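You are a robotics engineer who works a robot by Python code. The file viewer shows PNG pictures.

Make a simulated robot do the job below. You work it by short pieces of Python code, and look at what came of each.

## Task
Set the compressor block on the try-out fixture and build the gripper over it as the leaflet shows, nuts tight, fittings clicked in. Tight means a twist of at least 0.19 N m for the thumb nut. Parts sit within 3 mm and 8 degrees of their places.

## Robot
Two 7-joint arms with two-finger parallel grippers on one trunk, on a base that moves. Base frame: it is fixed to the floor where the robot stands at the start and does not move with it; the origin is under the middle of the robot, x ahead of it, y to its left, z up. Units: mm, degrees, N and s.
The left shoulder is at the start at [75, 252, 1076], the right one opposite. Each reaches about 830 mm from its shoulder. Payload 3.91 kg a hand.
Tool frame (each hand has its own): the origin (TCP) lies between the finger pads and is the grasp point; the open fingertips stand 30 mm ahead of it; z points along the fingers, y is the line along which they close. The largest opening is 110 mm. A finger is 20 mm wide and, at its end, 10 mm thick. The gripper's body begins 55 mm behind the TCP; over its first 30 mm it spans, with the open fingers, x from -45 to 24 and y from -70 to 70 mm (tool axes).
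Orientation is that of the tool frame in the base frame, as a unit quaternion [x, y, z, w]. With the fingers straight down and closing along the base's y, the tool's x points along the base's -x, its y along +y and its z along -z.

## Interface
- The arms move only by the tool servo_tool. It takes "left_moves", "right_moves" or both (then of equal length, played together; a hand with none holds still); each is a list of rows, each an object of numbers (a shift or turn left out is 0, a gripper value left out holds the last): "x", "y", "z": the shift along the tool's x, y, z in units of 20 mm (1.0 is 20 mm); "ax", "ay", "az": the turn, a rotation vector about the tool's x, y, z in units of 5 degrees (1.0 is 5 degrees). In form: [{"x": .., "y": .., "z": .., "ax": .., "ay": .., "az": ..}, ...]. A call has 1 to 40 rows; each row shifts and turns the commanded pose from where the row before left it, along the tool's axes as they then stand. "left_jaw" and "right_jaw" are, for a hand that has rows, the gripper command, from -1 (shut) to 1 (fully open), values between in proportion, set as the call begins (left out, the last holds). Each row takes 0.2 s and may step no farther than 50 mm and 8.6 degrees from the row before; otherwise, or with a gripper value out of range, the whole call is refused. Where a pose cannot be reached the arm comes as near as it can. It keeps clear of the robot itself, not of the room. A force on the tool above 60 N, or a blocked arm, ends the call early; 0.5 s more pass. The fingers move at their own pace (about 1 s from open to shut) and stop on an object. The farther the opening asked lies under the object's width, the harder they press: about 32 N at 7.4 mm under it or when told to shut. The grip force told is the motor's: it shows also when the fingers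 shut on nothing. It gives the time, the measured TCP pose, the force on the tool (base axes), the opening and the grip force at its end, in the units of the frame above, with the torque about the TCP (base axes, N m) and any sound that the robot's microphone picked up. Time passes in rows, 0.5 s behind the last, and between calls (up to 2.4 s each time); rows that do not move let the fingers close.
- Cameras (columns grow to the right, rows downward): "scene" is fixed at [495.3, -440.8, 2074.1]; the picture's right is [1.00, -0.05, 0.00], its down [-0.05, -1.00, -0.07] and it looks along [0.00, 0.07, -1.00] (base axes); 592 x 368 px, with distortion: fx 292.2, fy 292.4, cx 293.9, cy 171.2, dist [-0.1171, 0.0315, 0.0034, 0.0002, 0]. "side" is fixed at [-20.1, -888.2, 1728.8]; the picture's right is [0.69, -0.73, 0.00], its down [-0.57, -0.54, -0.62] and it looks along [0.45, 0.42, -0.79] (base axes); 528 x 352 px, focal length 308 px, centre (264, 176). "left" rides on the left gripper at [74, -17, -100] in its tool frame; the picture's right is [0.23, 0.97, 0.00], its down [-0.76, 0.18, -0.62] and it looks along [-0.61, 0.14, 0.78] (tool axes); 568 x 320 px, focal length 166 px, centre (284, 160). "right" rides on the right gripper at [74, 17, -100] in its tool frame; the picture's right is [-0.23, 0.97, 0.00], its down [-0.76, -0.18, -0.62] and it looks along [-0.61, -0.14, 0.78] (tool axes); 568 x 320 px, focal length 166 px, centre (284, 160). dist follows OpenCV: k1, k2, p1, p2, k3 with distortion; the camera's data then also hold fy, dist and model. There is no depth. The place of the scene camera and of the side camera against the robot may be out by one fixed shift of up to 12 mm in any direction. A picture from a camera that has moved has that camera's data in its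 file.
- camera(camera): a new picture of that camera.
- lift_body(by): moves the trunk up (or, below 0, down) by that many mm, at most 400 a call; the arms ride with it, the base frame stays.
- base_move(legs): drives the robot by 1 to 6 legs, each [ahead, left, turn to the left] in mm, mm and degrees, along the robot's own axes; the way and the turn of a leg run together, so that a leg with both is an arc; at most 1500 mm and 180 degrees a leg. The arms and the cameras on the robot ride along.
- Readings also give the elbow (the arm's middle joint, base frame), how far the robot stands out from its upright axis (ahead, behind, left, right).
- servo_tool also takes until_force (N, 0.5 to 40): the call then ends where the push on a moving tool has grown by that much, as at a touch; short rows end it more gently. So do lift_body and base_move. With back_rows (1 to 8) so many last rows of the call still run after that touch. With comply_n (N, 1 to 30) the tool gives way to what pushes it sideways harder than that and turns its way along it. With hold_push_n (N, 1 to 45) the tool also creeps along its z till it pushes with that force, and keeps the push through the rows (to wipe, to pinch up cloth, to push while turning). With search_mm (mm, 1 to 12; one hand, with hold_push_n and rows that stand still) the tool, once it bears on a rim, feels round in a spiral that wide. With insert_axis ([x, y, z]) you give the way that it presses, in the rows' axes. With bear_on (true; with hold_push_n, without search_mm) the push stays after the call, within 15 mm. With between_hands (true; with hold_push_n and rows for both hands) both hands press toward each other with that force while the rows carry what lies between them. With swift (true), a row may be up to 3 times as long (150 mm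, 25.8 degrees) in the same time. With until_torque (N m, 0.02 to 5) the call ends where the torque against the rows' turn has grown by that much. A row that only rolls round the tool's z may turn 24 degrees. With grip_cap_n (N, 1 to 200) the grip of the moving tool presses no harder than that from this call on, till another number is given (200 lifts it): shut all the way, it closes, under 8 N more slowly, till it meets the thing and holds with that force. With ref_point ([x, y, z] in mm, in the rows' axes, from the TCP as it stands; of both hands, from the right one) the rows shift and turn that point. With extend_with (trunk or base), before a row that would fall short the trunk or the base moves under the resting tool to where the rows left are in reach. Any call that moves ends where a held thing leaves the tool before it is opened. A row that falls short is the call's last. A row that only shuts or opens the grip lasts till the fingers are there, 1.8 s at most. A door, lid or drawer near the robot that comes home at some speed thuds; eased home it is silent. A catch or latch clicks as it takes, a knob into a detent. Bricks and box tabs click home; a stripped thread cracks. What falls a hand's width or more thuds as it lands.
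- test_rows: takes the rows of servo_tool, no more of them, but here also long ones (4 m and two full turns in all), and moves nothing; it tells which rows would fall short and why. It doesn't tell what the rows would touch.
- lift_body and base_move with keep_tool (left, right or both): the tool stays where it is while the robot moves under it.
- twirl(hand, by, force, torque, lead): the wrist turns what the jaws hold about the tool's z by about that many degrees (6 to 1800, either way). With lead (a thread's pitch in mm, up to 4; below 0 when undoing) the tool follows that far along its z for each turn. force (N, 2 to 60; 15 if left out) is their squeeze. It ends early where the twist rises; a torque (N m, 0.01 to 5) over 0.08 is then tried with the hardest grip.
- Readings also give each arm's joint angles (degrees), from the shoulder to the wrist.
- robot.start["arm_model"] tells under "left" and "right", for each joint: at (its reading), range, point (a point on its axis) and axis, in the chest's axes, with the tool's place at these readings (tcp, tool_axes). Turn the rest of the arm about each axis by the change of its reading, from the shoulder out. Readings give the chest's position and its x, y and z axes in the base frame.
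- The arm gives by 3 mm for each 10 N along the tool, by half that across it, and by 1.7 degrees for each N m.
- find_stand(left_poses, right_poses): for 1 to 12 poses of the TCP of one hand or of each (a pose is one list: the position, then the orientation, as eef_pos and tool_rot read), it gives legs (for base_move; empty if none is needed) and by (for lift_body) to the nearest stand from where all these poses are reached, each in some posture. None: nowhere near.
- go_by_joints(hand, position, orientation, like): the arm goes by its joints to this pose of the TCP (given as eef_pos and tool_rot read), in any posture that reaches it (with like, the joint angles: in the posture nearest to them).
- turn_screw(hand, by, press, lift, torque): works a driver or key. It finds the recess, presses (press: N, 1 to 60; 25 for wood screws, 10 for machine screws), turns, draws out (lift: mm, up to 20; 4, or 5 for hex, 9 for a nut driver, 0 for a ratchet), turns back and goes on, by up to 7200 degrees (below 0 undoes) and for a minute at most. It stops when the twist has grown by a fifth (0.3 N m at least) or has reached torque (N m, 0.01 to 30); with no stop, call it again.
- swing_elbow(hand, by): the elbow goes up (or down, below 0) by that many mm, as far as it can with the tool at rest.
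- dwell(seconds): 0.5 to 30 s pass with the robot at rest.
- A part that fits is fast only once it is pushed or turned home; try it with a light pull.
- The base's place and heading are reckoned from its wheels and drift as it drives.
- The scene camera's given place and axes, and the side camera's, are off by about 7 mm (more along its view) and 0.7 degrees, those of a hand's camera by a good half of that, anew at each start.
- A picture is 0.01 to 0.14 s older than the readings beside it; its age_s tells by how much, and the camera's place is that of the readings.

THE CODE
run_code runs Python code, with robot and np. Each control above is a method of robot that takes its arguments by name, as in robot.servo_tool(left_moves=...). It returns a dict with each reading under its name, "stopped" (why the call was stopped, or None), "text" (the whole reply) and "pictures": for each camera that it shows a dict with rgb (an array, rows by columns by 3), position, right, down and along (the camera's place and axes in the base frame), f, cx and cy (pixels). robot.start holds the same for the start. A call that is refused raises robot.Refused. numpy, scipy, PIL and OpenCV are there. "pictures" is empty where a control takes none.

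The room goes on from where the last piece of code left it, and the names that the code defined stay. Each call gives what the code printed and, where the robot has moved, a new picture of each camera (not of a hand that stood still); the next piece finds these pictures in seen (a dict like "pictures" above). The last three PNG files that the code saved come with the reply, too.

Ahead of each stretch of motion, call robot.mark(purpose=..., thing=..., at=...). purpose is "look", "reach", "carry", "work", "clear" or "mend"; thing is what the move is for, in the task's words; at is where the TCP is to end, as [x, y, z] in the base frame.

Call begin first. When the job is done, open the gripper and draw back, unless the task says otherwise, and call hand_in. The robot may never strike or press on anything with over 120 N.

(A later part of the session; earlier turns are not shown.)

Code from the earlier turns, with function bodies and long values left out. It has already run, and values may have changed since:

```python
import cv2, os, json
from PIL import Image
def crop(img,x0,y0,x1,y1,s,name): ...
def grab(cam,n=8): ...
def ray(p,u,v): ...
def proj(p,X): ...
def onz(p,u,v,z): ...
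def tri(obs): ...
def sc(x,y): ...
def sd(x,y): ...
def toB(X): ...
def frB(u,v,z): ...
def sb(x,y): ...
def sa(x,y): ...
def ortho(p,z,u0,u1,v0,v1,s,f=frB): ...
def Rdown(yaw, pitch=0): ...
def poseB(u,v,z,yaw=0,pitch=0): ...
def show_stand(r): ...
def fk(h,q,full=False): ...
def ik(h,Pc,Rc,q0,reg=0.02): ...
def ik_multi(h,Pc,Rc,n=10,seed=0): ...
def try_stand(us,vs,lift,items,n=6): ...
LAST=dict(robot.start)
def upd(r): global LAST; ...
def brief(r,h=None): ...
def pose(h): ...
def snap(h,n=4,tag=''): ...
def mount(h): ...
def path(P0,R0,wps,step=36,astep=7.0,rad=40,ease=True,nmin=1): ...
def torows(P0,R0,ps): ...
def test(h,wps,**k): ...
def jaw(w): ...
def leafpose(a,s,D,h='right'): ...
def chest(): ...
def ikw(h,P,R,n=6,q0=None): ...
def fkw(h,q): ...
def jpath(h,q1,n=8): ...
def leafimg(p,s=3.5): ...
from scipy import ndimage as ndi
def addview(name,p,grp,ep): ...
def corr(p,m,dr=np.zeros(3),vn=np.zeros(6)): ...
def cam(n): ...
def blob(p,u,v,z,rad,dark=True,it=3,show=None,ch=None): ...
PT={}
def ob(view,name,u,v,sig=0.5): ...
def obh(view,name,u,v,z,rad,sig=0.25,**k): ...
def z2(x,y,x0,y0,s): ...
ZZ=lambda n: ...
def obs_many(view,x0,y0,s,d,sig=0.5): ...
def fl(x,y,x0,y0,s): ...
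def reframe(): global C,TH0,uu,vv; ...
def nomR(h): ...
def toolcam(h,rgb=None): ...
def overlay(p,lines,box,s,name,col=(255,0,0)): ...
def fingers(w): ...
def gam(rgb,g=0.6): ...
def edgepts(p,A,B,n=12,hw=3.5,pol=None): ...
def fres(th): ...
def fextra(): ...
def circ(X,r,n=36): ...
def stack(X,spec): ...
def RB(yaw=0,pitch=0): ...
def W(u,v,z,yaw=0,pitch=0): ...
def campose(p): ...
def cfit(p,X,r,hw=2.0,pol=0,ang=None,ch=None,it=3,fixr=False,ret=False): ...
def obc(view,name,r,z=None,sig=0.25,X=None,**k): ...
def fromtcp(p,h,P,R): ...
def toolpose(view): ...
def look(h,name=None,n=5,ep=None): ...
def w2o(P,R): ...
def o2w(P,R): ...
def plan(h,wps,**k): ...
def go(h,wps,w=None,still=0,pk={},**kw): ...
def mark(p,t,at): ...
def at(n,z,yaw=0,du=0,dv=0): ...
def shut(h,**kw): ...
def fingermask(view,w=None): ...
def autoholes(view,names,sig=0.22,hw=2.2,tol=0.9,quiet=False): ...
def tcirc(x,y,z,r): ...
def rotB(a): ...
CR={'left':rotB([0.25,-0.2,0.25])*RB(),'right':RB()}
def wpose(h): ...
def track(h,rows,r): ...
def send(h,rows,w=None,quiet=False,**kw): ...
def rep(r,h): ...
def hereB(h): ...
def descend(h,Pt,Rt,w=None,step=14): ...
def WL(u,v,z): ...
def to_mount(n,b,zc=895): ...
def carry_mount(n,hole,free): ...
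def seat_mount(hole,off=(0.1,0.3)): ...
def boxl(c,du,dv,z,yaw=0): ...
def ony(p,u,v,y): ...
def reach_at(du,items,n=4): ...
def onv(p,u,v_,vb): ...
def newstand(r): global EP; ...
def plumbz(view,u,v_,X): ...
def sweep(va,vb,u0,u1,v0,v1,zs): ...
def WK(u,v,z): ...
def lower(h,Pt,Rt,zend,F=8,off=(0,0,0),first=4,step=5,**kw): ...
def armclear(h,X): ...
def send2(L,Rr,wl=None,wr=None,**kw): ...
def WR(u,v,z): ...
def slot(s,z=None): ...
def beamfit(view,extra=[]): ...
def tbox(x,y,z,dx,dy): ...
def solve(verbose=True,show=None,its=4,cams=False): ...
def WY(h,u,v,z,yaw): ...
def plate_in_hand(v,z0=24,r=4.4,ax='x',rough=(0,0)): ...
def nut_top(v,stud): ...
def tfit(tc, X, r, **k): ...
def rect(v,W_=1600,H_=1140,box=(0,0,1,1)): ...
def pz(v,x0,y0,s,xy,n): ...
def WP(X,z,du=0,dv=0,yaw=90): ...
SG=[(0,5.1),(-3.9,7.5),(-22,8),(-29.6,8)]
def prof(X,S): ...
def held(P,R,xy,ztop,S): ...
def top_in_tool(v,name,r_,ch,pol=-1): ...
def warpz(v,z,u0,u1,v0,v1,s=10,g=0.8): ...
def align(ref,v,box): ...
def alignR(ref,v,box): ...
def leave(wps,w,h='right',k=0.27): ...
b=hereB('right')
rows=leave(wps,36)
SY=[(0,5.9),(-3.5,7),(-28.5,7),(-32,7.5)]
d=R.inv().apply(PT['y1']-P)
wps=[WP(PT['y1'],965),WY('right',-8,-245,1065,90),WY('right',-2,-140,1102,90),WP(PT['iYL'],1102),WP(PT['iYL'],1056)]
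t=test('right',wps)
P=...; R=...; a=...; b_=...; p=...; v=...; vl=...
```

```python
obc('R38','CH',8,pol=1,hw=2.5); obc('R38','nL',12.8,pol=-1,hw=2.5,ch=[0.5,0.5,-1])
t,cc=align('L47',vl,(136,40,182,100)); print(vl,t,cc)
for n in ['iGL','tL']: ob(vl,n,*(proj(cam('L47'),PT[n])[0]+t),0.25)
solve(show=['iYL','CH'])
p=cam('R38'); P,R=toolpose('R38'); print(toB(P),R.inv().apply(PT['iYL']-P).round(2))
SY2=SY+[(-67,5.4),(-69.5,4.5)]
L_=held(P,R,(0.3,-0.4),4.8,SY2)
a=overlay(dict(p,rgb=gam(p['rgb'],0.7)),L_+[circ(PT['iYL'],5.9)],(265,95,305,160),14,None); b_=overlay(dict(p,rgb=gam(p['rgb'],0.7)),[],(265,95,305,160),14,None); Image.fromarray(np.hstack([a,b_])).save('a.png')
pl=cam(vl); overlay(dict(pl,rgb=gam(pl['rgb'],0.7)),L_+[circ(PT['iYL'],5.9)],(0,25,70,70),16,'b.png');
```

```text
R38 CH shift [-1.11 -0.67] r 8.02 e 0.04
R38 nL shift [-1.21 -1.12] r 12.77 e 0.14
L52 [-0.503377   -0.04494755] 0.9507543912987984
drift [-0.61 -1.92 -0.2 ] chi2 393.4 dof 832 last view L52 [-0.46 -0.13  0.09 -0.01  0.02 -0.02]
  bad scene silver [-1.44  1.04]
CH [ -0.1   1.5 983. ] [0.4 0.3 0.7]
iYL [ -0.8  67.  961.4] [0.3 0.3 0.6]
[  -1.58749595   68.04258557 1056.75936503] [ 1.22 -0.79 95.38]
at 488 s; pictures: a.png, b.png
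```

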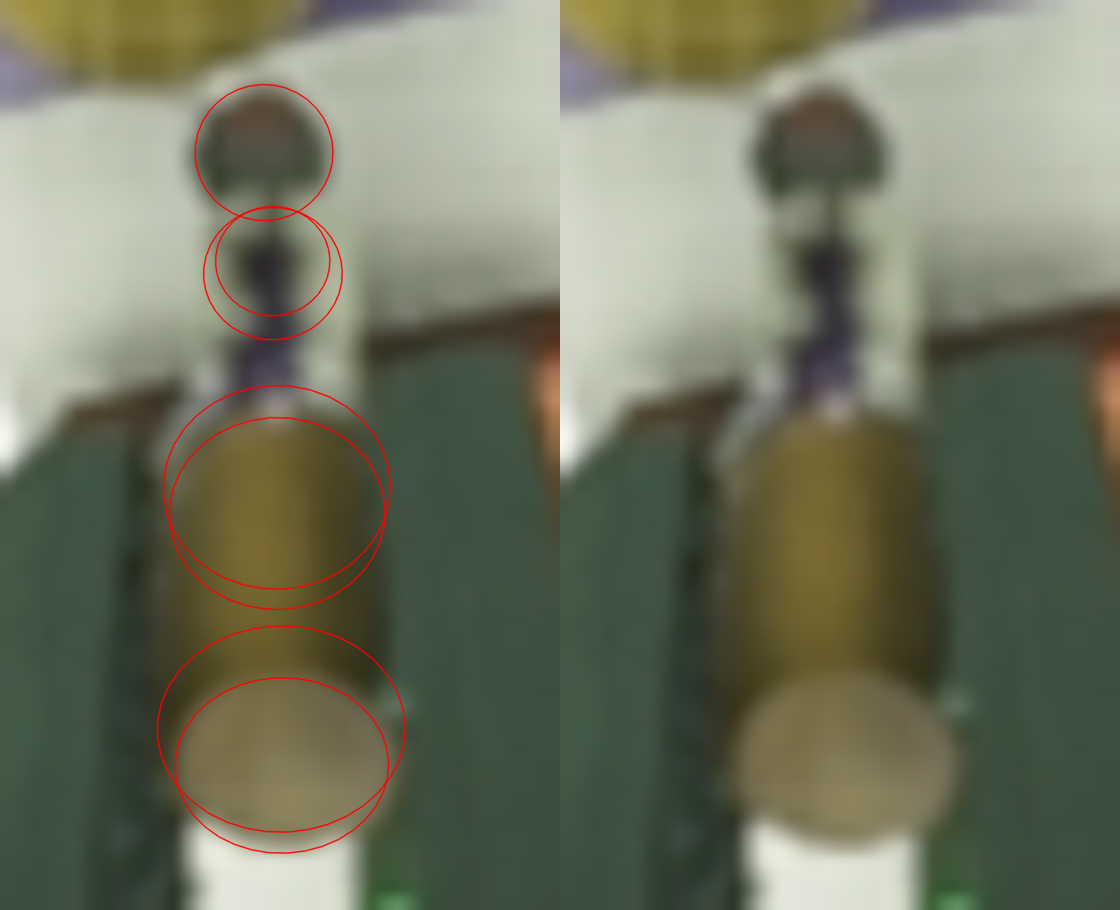

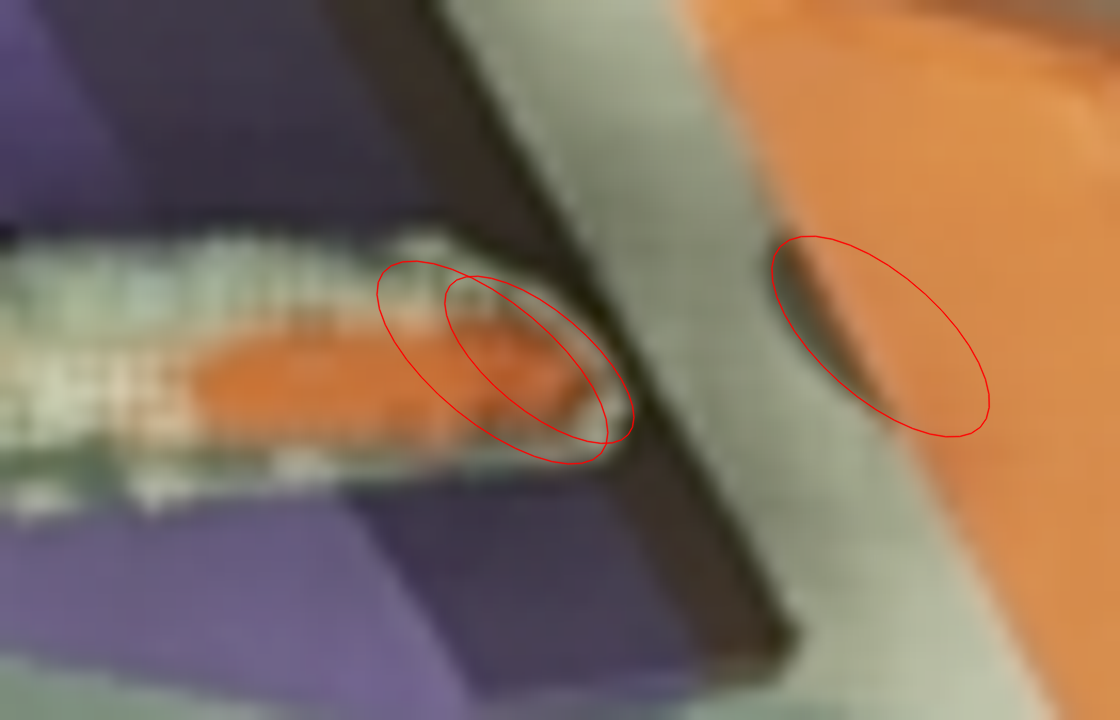

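```python
r=lower('right',PT['iYL'],CR['right'],996,F=7,off=(0.9,0.0,74),first=6,step=4.0)
z=toB(o2w(*pose('right'))[0])[2]; print(z)
def lcmp(vs,box,L_,s=12,name='b.png',g=0.6):
    outs=[]; x0,y0,x1,y1=box
    for v in vs:
        t,cc=align('L47',v,(136,40,182,100))
        im=cv2.warpAffine(cam(v)['rgb'],np.float32([[s,0,-(x0+t[0])*s+(s-1)/2],[0,s,-(y0+t[1])*s+(s-1)/2]]),((x1-x0)*s,(y1-y0)*s),flags=cv2.INTER_CUBIC); im=gam(im,g)
        for l in L_:
            px=(proj(cam('L47'),l)-[x0,y0])*s+(s-1)/2; cv2.polylines(im,[(px*16).round().astype(np.int32)],False,(255,0,0),1,cv2.LINE_AA,4)
        outs.append(im)
    Image.fromarray(np.vstack(outs)).save(name)
vs=[look('left')]
if z<1012:
    mark('work','yellow fitting',np.r_[PT['iYL'][:2],998])
    n=int((z-980)/2.6)+1
    r=send('right',[dict(z=0.13)]*n,until_force=25)
    vs.append(look('left'))
v=look('right'); p=cam(v); crop(gam(p['rgb'],0.6),230,10,340,170,8,'a.png')
lcmp(vs,(0,28,100,68),prof(PT['iYL']+[0,0,32],SY))
```

```text
t492.0 right B[  0.   67.9 997.6] rot[ 0.3  0.  90.1] F[-0.7  3.4 -0.6] T[-0.02 -0.04  0.02] w13.4 g31.8 q[ 88   1 -91  91  80 -89   0] elb[ -26. -239. 1198.] stop:stopped in row 16 (right hand): the force on the tool changed by as much as was asked; the
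   >> ['heard: snap']
997.6
t493.7 right B[ -0.   68.  997.6] rot[ 0.1  0.  90.1] F[ 0.6  1.8 -1.1] T[0.04 0.03 0.  ] w13.4 g32.2 q[ 88   1 -90  91  80 -89   0] elb[ -25. -239. 1195.] stop:stopped in row 6 (right hand): the force on the tool changed by as much as was asked; the
at 494 s; pictures: scene, right, side, a.png, b.png
```

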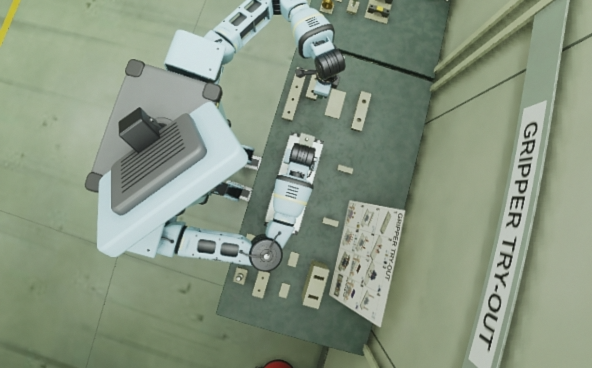

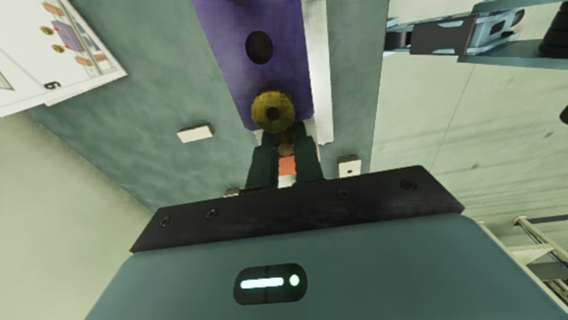

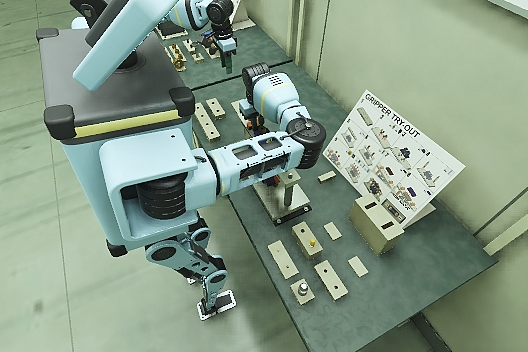

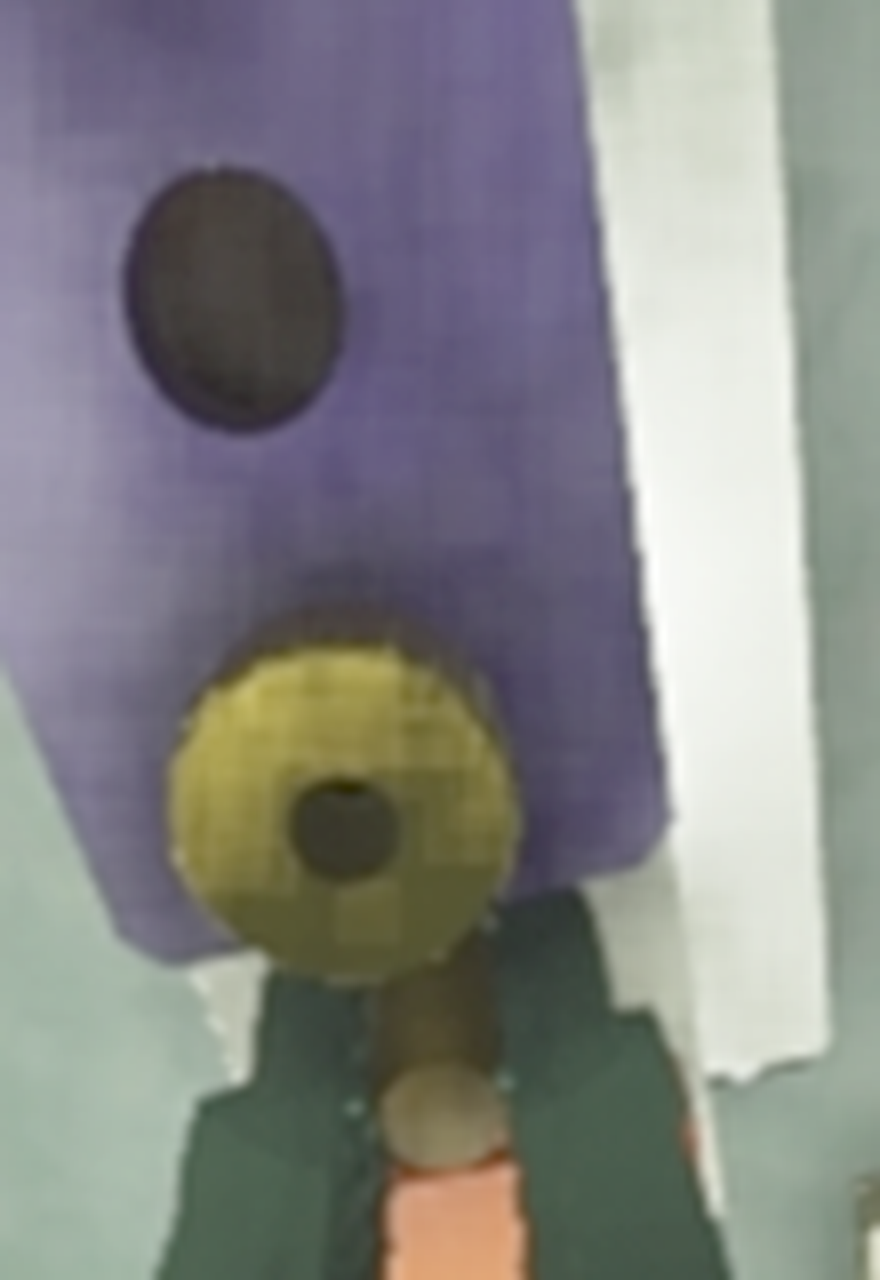

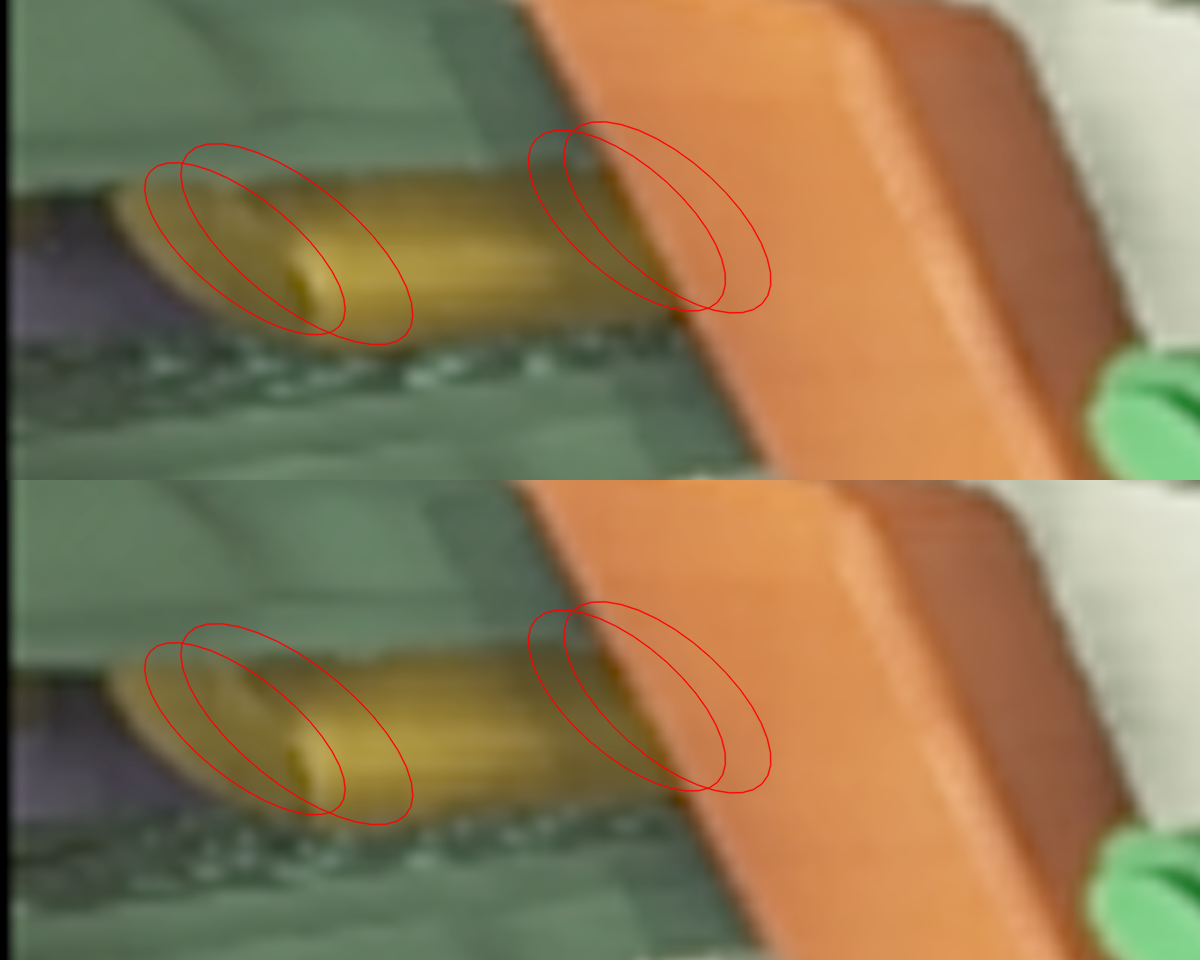

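```python
obc('R39','CH',8,pol=1,hw=2.5); obc('R39','nL',12.8,pol=-1,hw=2.5,ch=[0.5,0.5,-1]); 
for v_ in ['L54']:
    t,cc=align('L47',v_,(136,40,182,100)); print(v_,t,cc)
    for n in ['iGL','tL']: ob(v_,n,*(proj(cam('L47'),PT[n])[0]+t),0.25)
solve(show=['iYL','CH'])
p=cam('R39'); P,R=toolpose('R39'); print(toB(P),R.inv().apply(PT['iYL']-P).round(2))
L_=held(P,R,(0.3,-0.2),4.8,SY)
overlay(dict(p,rgb=gam(p['rgb'],0.5)),L_,(265,115,305,165),18,'a.png')
pl=cam('L54'); overlay(dict(pl,rgb=gam(pl['rgb'],0.7)),L_+[circ(PT['nL'],12.8)]+prof(PT['iGL']+[0,0,29.6],SG),(0,20,130,90),12,'b.png');
```

```text
R39 CH shift [-0.44  0.59] r 8.04 e 0.04
R39 nL shift [-0.43  0.37] r 12.86 e 0.1
L54 [-1.0256163  -0.22710675] 0.9517967060162279
drift [-0.61 -1.91 -0.2 ] chi2 394.8 dof 840 last view R39 [ 0.17 -0.57  0.24 -0.02 -0.   -0.  ]
  bad scene silver [-1.44  1.04]
CH [ -0.2   1.5 983. ] [0.3 0.3 0.7]
iYL [ -0.8  67.  961.4] [0.3 0.3 0.6]
[ -0.55609767  68.07089965 997.53102832] [ 1.23  0.26 36.13]
at 494 s; pictures: a.png, b.png
```

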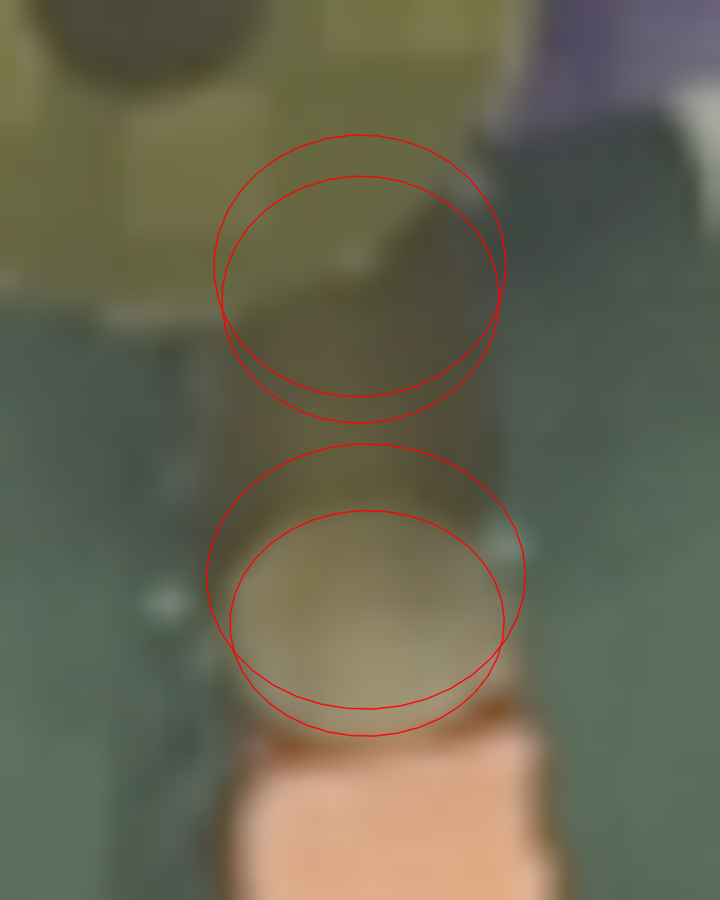

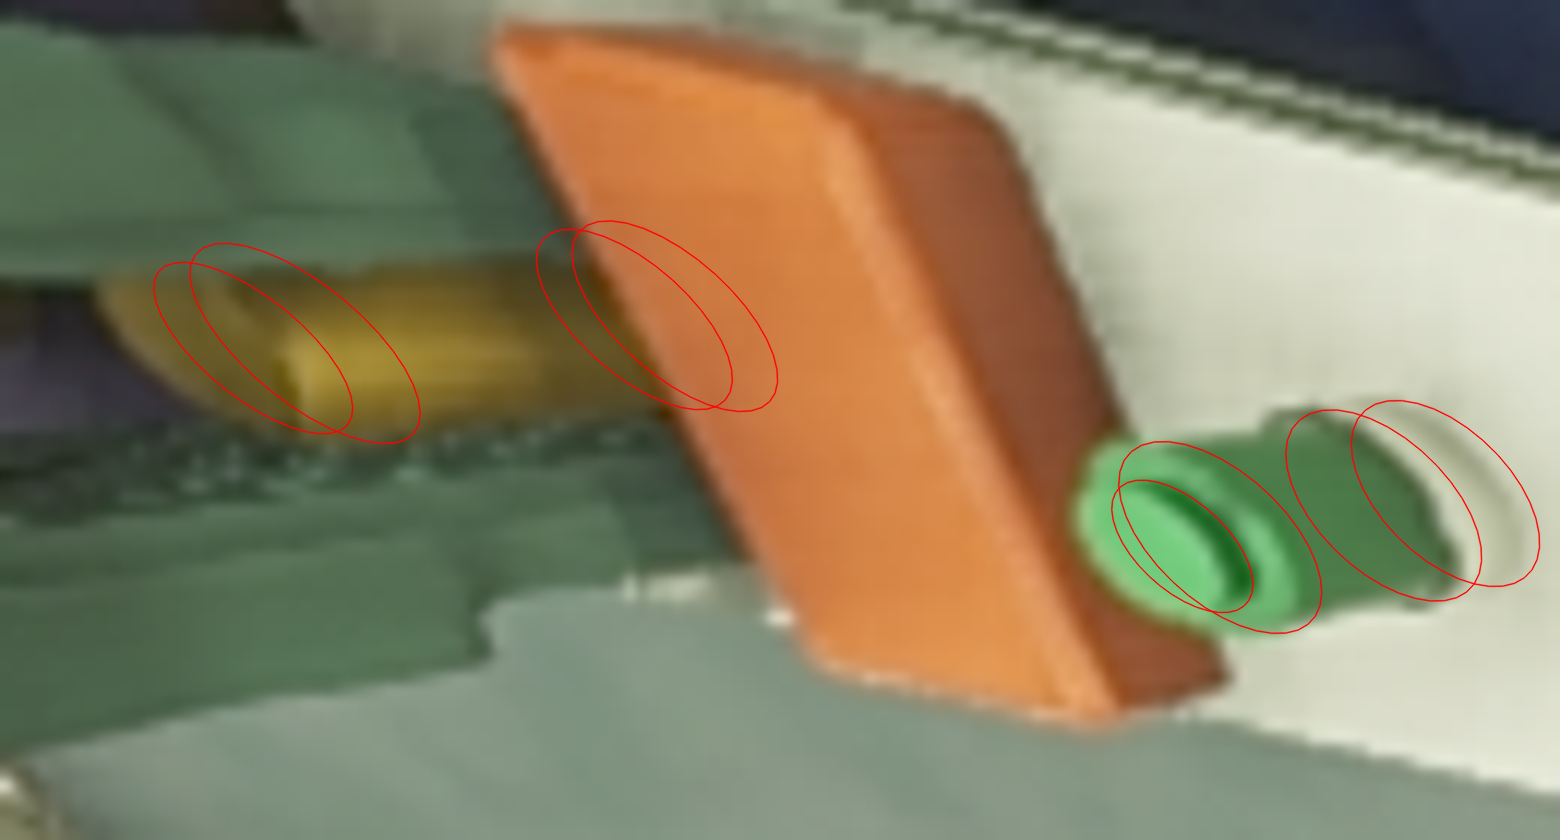

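```python
r=send('right',[dict(z=-0.03),dict(z=-0.025),{},{}])
v=look('right'); vl=look('left'); print(v,vl)
print('nut/cover',align('R39',v,(245,30,320,125)),'fitting',align('R39',v,(276,138,294,160)))
print('left: beam',align('L54',vl,(136,40,182,100)),'fitting',align('L54',vl,(4,42,45,58)))
```

```text
t494.6 right B[  0.   68.  997.6] rot[ 0.3  0.  90.1] F[ 0.3  3.4 -3.2] T[ 0.03 -0.04  0.  ] w13.4 g31.9 q[ 88   1 -90  91  80 -89   0] elb[ -29. -237. 1192.] stop:
R40 L55
nut/cover (array([ 0.01843903, -0.01930268], dtype=float32), 0.9953114576102302) fitting (array([0.00628719, 0.02924272], dtype=float32), 0.9953282483526771)
left: beam (array([0.0061379 , 0.13623911], dtype=float32), 0.9958508486950133) fitting (array([0.34381482, 0.17338267], dtype=float32), 0.9594362673913266)
at 495 s; pictures: scene, side
```

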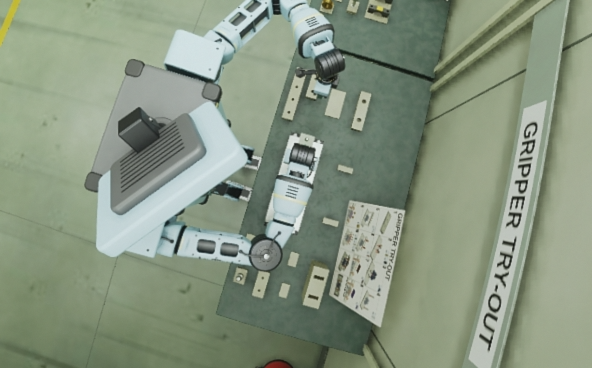

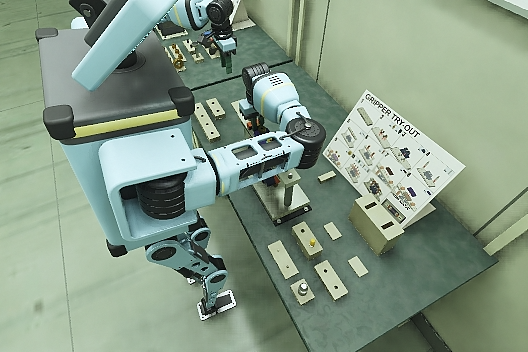

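```python
def edge_u(v,u0,vs_,z=961.4,hw=3):
    p=cam(v); g=ndi.gaussian_filter(np.sqrt(p['rgb'].astype(np.float32).mean(2)),0.3); out=[]
    us=u0+np.linspace(-hw,hw,61)
    for vv_ in vs_:
        px=proj(p,np.array([frB(u,vv_,z) for u in us])); pr=ndi.map_coordinates(g,[px[:,1],px[:,0]],order=3); gr=np.abs(np.gradient(pr)); w=np.maximum(gr-0.4*gr.max(),0); out.append((w*us).sum()/w.sum())
    return np.median(out),np.std(out)
for v,rg in [('R29',(56,78)),('R30',(56,78)),('R31',(56,78)),('R32',(56,78)),('R34',(-176,-154)),('R35',(-176,-154)),('R36',(-176,-154))]:
    a=edge_u(v,-28.7,np.arange(*rg,1.)); b=edge_u(v,27.3,np.arange(*rg,1.)); c=toB(cam(v)['position'])
    print(v,np.round(a,2),np.round(b,2),'width',round(b[0]-a[0],2),'cam',c.round(2),'height if 56 wide',round((c[2]-961.4)*56/(b[0]-a[0]),2))
ims=[warpz(v,961.4,-40,40,45,145,7,0.6) for v in ['R31','R32']]+[warpz(v,961.4,-40,40,-195,-95,7,0.6) for v in ['R34','R36']]
Image.fromarray(np.vstack([np.hstack(ims[:2]),np.hstack(ims[2:])])).save('a.png')
ims=[overlay(dict(cam(v),rgb=gam(cam(v)['rgb'],0.5)),[],(270,118,302,160),12,None) for v in ['R29','R31','R32','R34','R36']]
Image.fromarray(np.hstack(ims)).save('b.png')
```

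```text
R29 [-28.84   0.22] [26.83  0.06] width 55.67 cam [ -14.36   61.89 1130.35] height if 56 wide 169.94
R30 [-28.55   0.46] [28.01  0.12] width 56.56 cam [ -15.95   62.58 1103.37] height if 56 wide 140.56
R31 [-28.47   0.11] [27.18  0.08] width 55.65 cam [ -16.06   62.59 1097.28] height if 56 wide 136.74
R32 [-28.75   0.18] [28.06  0.09] width 56.81 cam [ -15.74   62.84 1099.95] height if 56 wide 136.58
R34 [-28.05   0.11] [26.85  0.09] width 54.9 cam [ -14.77 -203.91 1124.47] height if 56 wide 166.34
R35 [-27.72   0.1 ] [28.52  0.1 ] width 56.24 cam [ -14.95 -206.8  1098.75] height if 56 wide 136.77
R36 [-27.73   0.1 ] [28.49  0.12] width 56.22 cam [ -15.05 -206.84 1098.76] height if 56 wide 136.81
at 495 s; pictures: a.png, b.png
```

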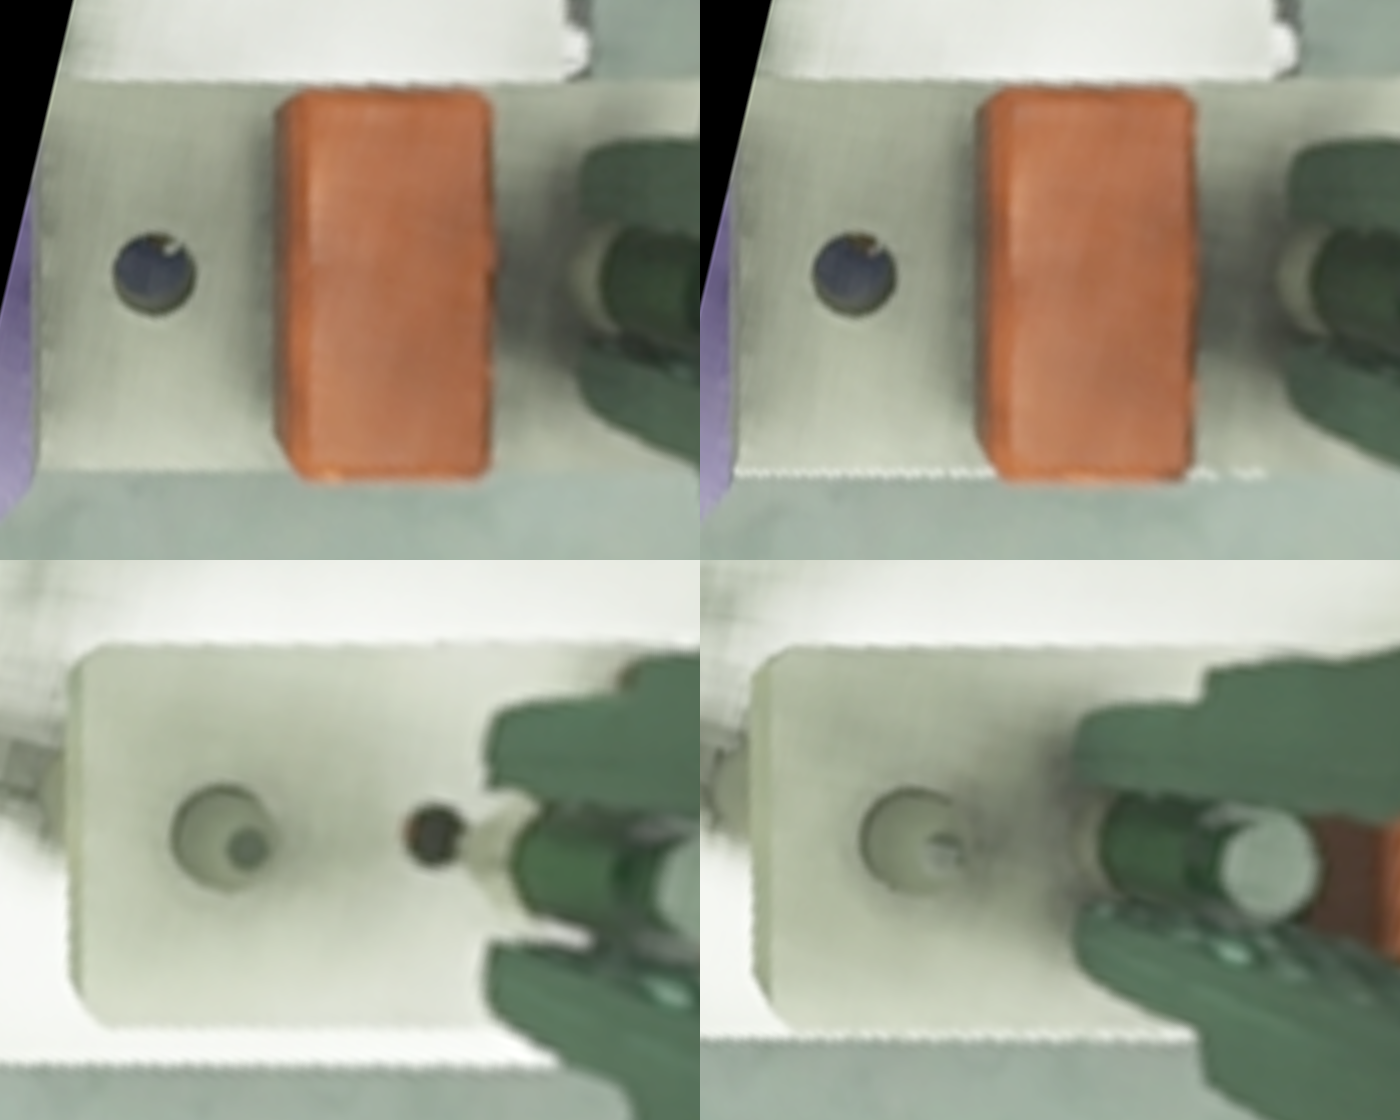

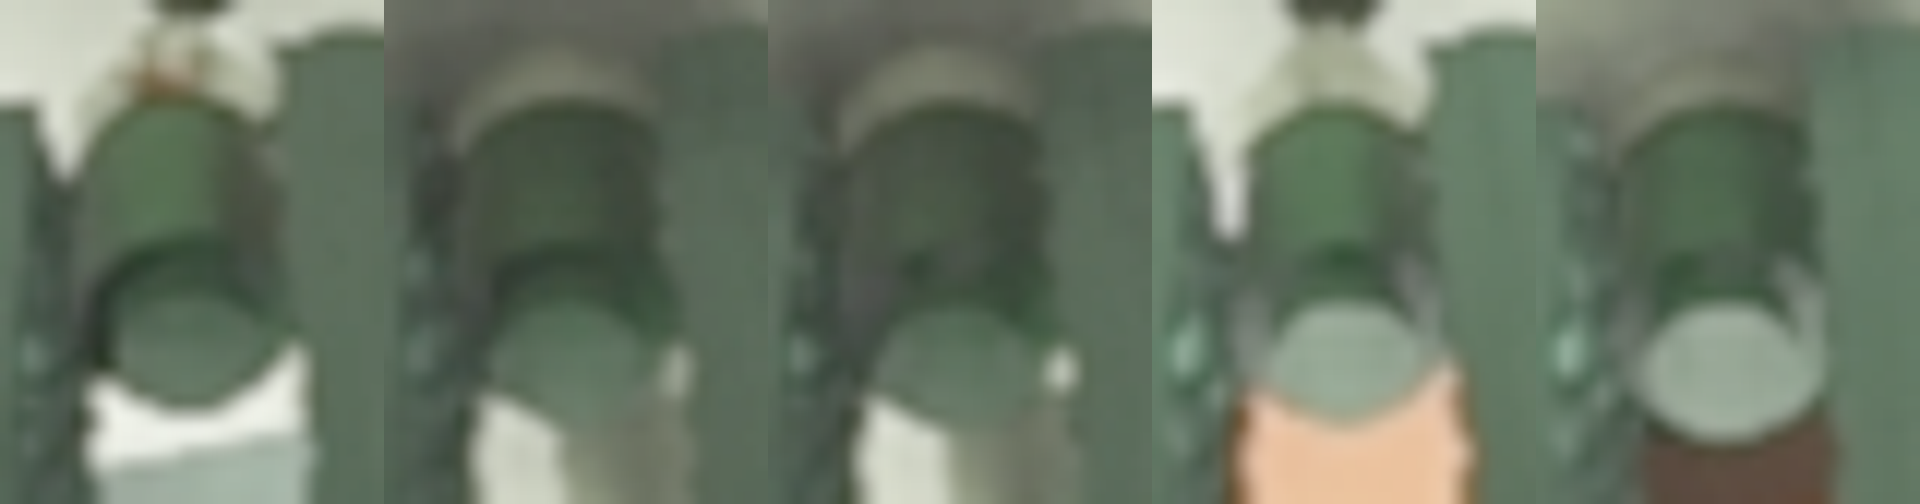

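```python
b=hereB('right')
mark('clear','yellow fitting',frB(b[0],b[1]+10,1036))
rows=leave([WY('right',b[0],b[1],1030,90),WY('right',b[0],b[1]+10,1036,90)],26)
r=send('right',rows,w=26)
mark('mend','green fitting',np.r_[PT['iGL'][:2],1021])
P0,R0=wpose('right'); G=PT['iGL']; b=toB(P0)
ps=[WY('right',-0.7,b[1]+20,1038,90),WY('right',-0.7,b[1]+42,1038,90),WP(G,1035,dv=-3),WP(G,1030)]+[WP(G,z) for z in np.arange(1027.5,1004,-2.5)]
r=send('right',torows(P0,R0,ps),w=0,until_force=22)
print(r['stopped'])
vl=look('left'); v=look('right'); print(vl,v)
lcmp(['L49','L55',vl],(60,45,160,80),prof(PT['iGL']+[0,0,29.6],SG))
```

```text
5 every row is in reach
t496.3 right B[  -2.1   76.1 1036.2] rot[ 0.3  0.  90.1] F[0.9 0.3 0.7] T[ 0.   -0.03  0.  ] w25.4 g0.1 q[ 91  -1 -87  91  83 -93   1] elb[ -23. -230. 1214.] stop:
t501.0 right B[   1.8  135.5 1021.3] rot[ 0.3  0.  90.1] F[ 0.2 -0.2 -0.1] T[0.01 0.   0.  ] w0.0 g25.1 q[ 90 -12 -89  77  82 -91  -2] elb[ -38. -167. 1213.] stop:stopped in row 13 (right hand): the force on the tool changed by as much as was asked; the
stopped in row 13 (right hand): the force on the tool changed by as much as was asked; the commanded pose now lies on the row's line, as far along as the tool got
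L56 R41
at 501 s; pictures: scene, right, side, b.png
```

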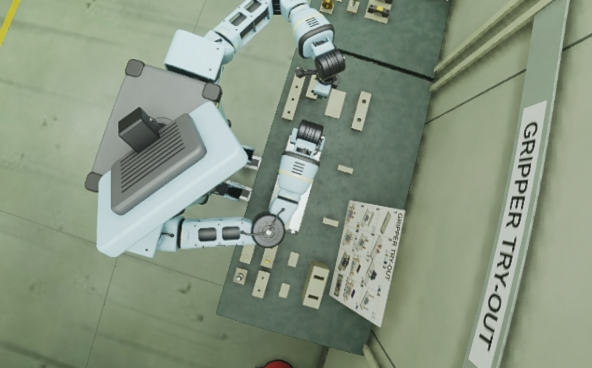

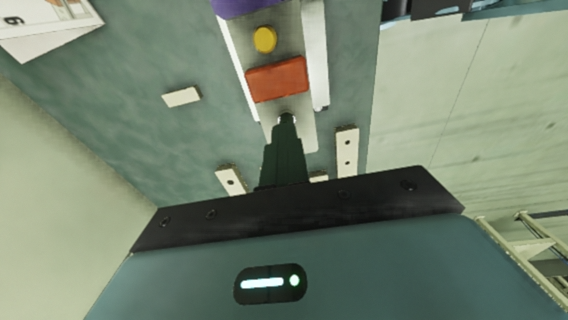

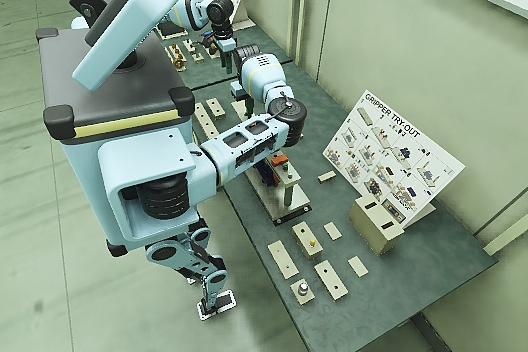

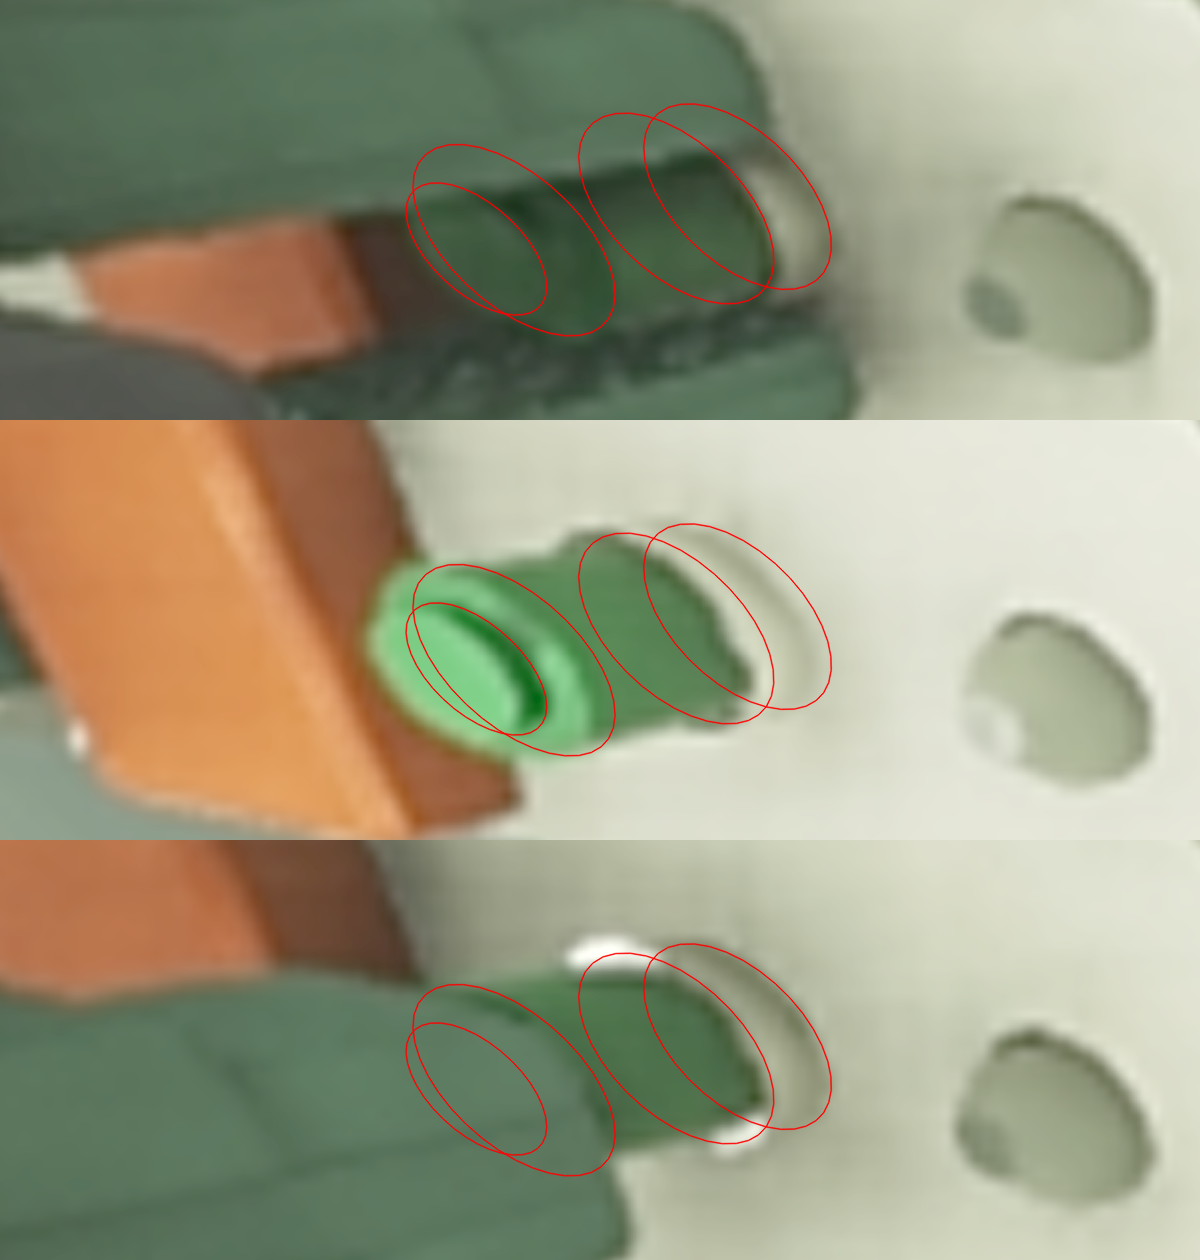

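```python
b=hereB('right')
wps=[WY('right',b[0],b[1]-12,1050,90),WY('right',-8,-215,1046,90),WP(PT['y2'],930),WP(PT['y2'],862.5)]
t=test('right',wps); assert 'every row' in t['text']
mark('reach','yellow fitting',np.r_[PT['y2'][:2],862.5])
r=go('right',wps,w=36)
v=look('right'); p=cam(v); P,R=toolpose(v); print(v,toB(P),R.inv().apply(PT['y2']-P).round(1))
SY=[(0,5.9),(-3.5,7),(-28.5,7),(-33.5,7.5)]
overlay(p,prof(PT['y2'],SY),(250,100,320,185),12,'a.png');
vl=look('left'); lcmp(['L51',vl],(0,25,160,80),prof(PT['iGL']+[0,0,29.6],SG)+prof(PT['iYL']+[0,0,33.5],SY),s=10,g=0.9)
```

```text
19 rows: every row is in reach
t505.3 right B[ -17.4 -347.6  862.4] rot[ 0.3  0.  90.1] F[-0.1  0.6  0.2] T[0.   0.   0.04] w36.0 g0.1 q[ 69  65 -92 113  66 -69 -37] elb[-208. -553. 1174.] stop:
R42 [ -16.23347576 -345.86118321  862.97505127] [-0.9 -1.   5.4]
at 505 s; pictures: scene, right, side, a.png, b.png
```

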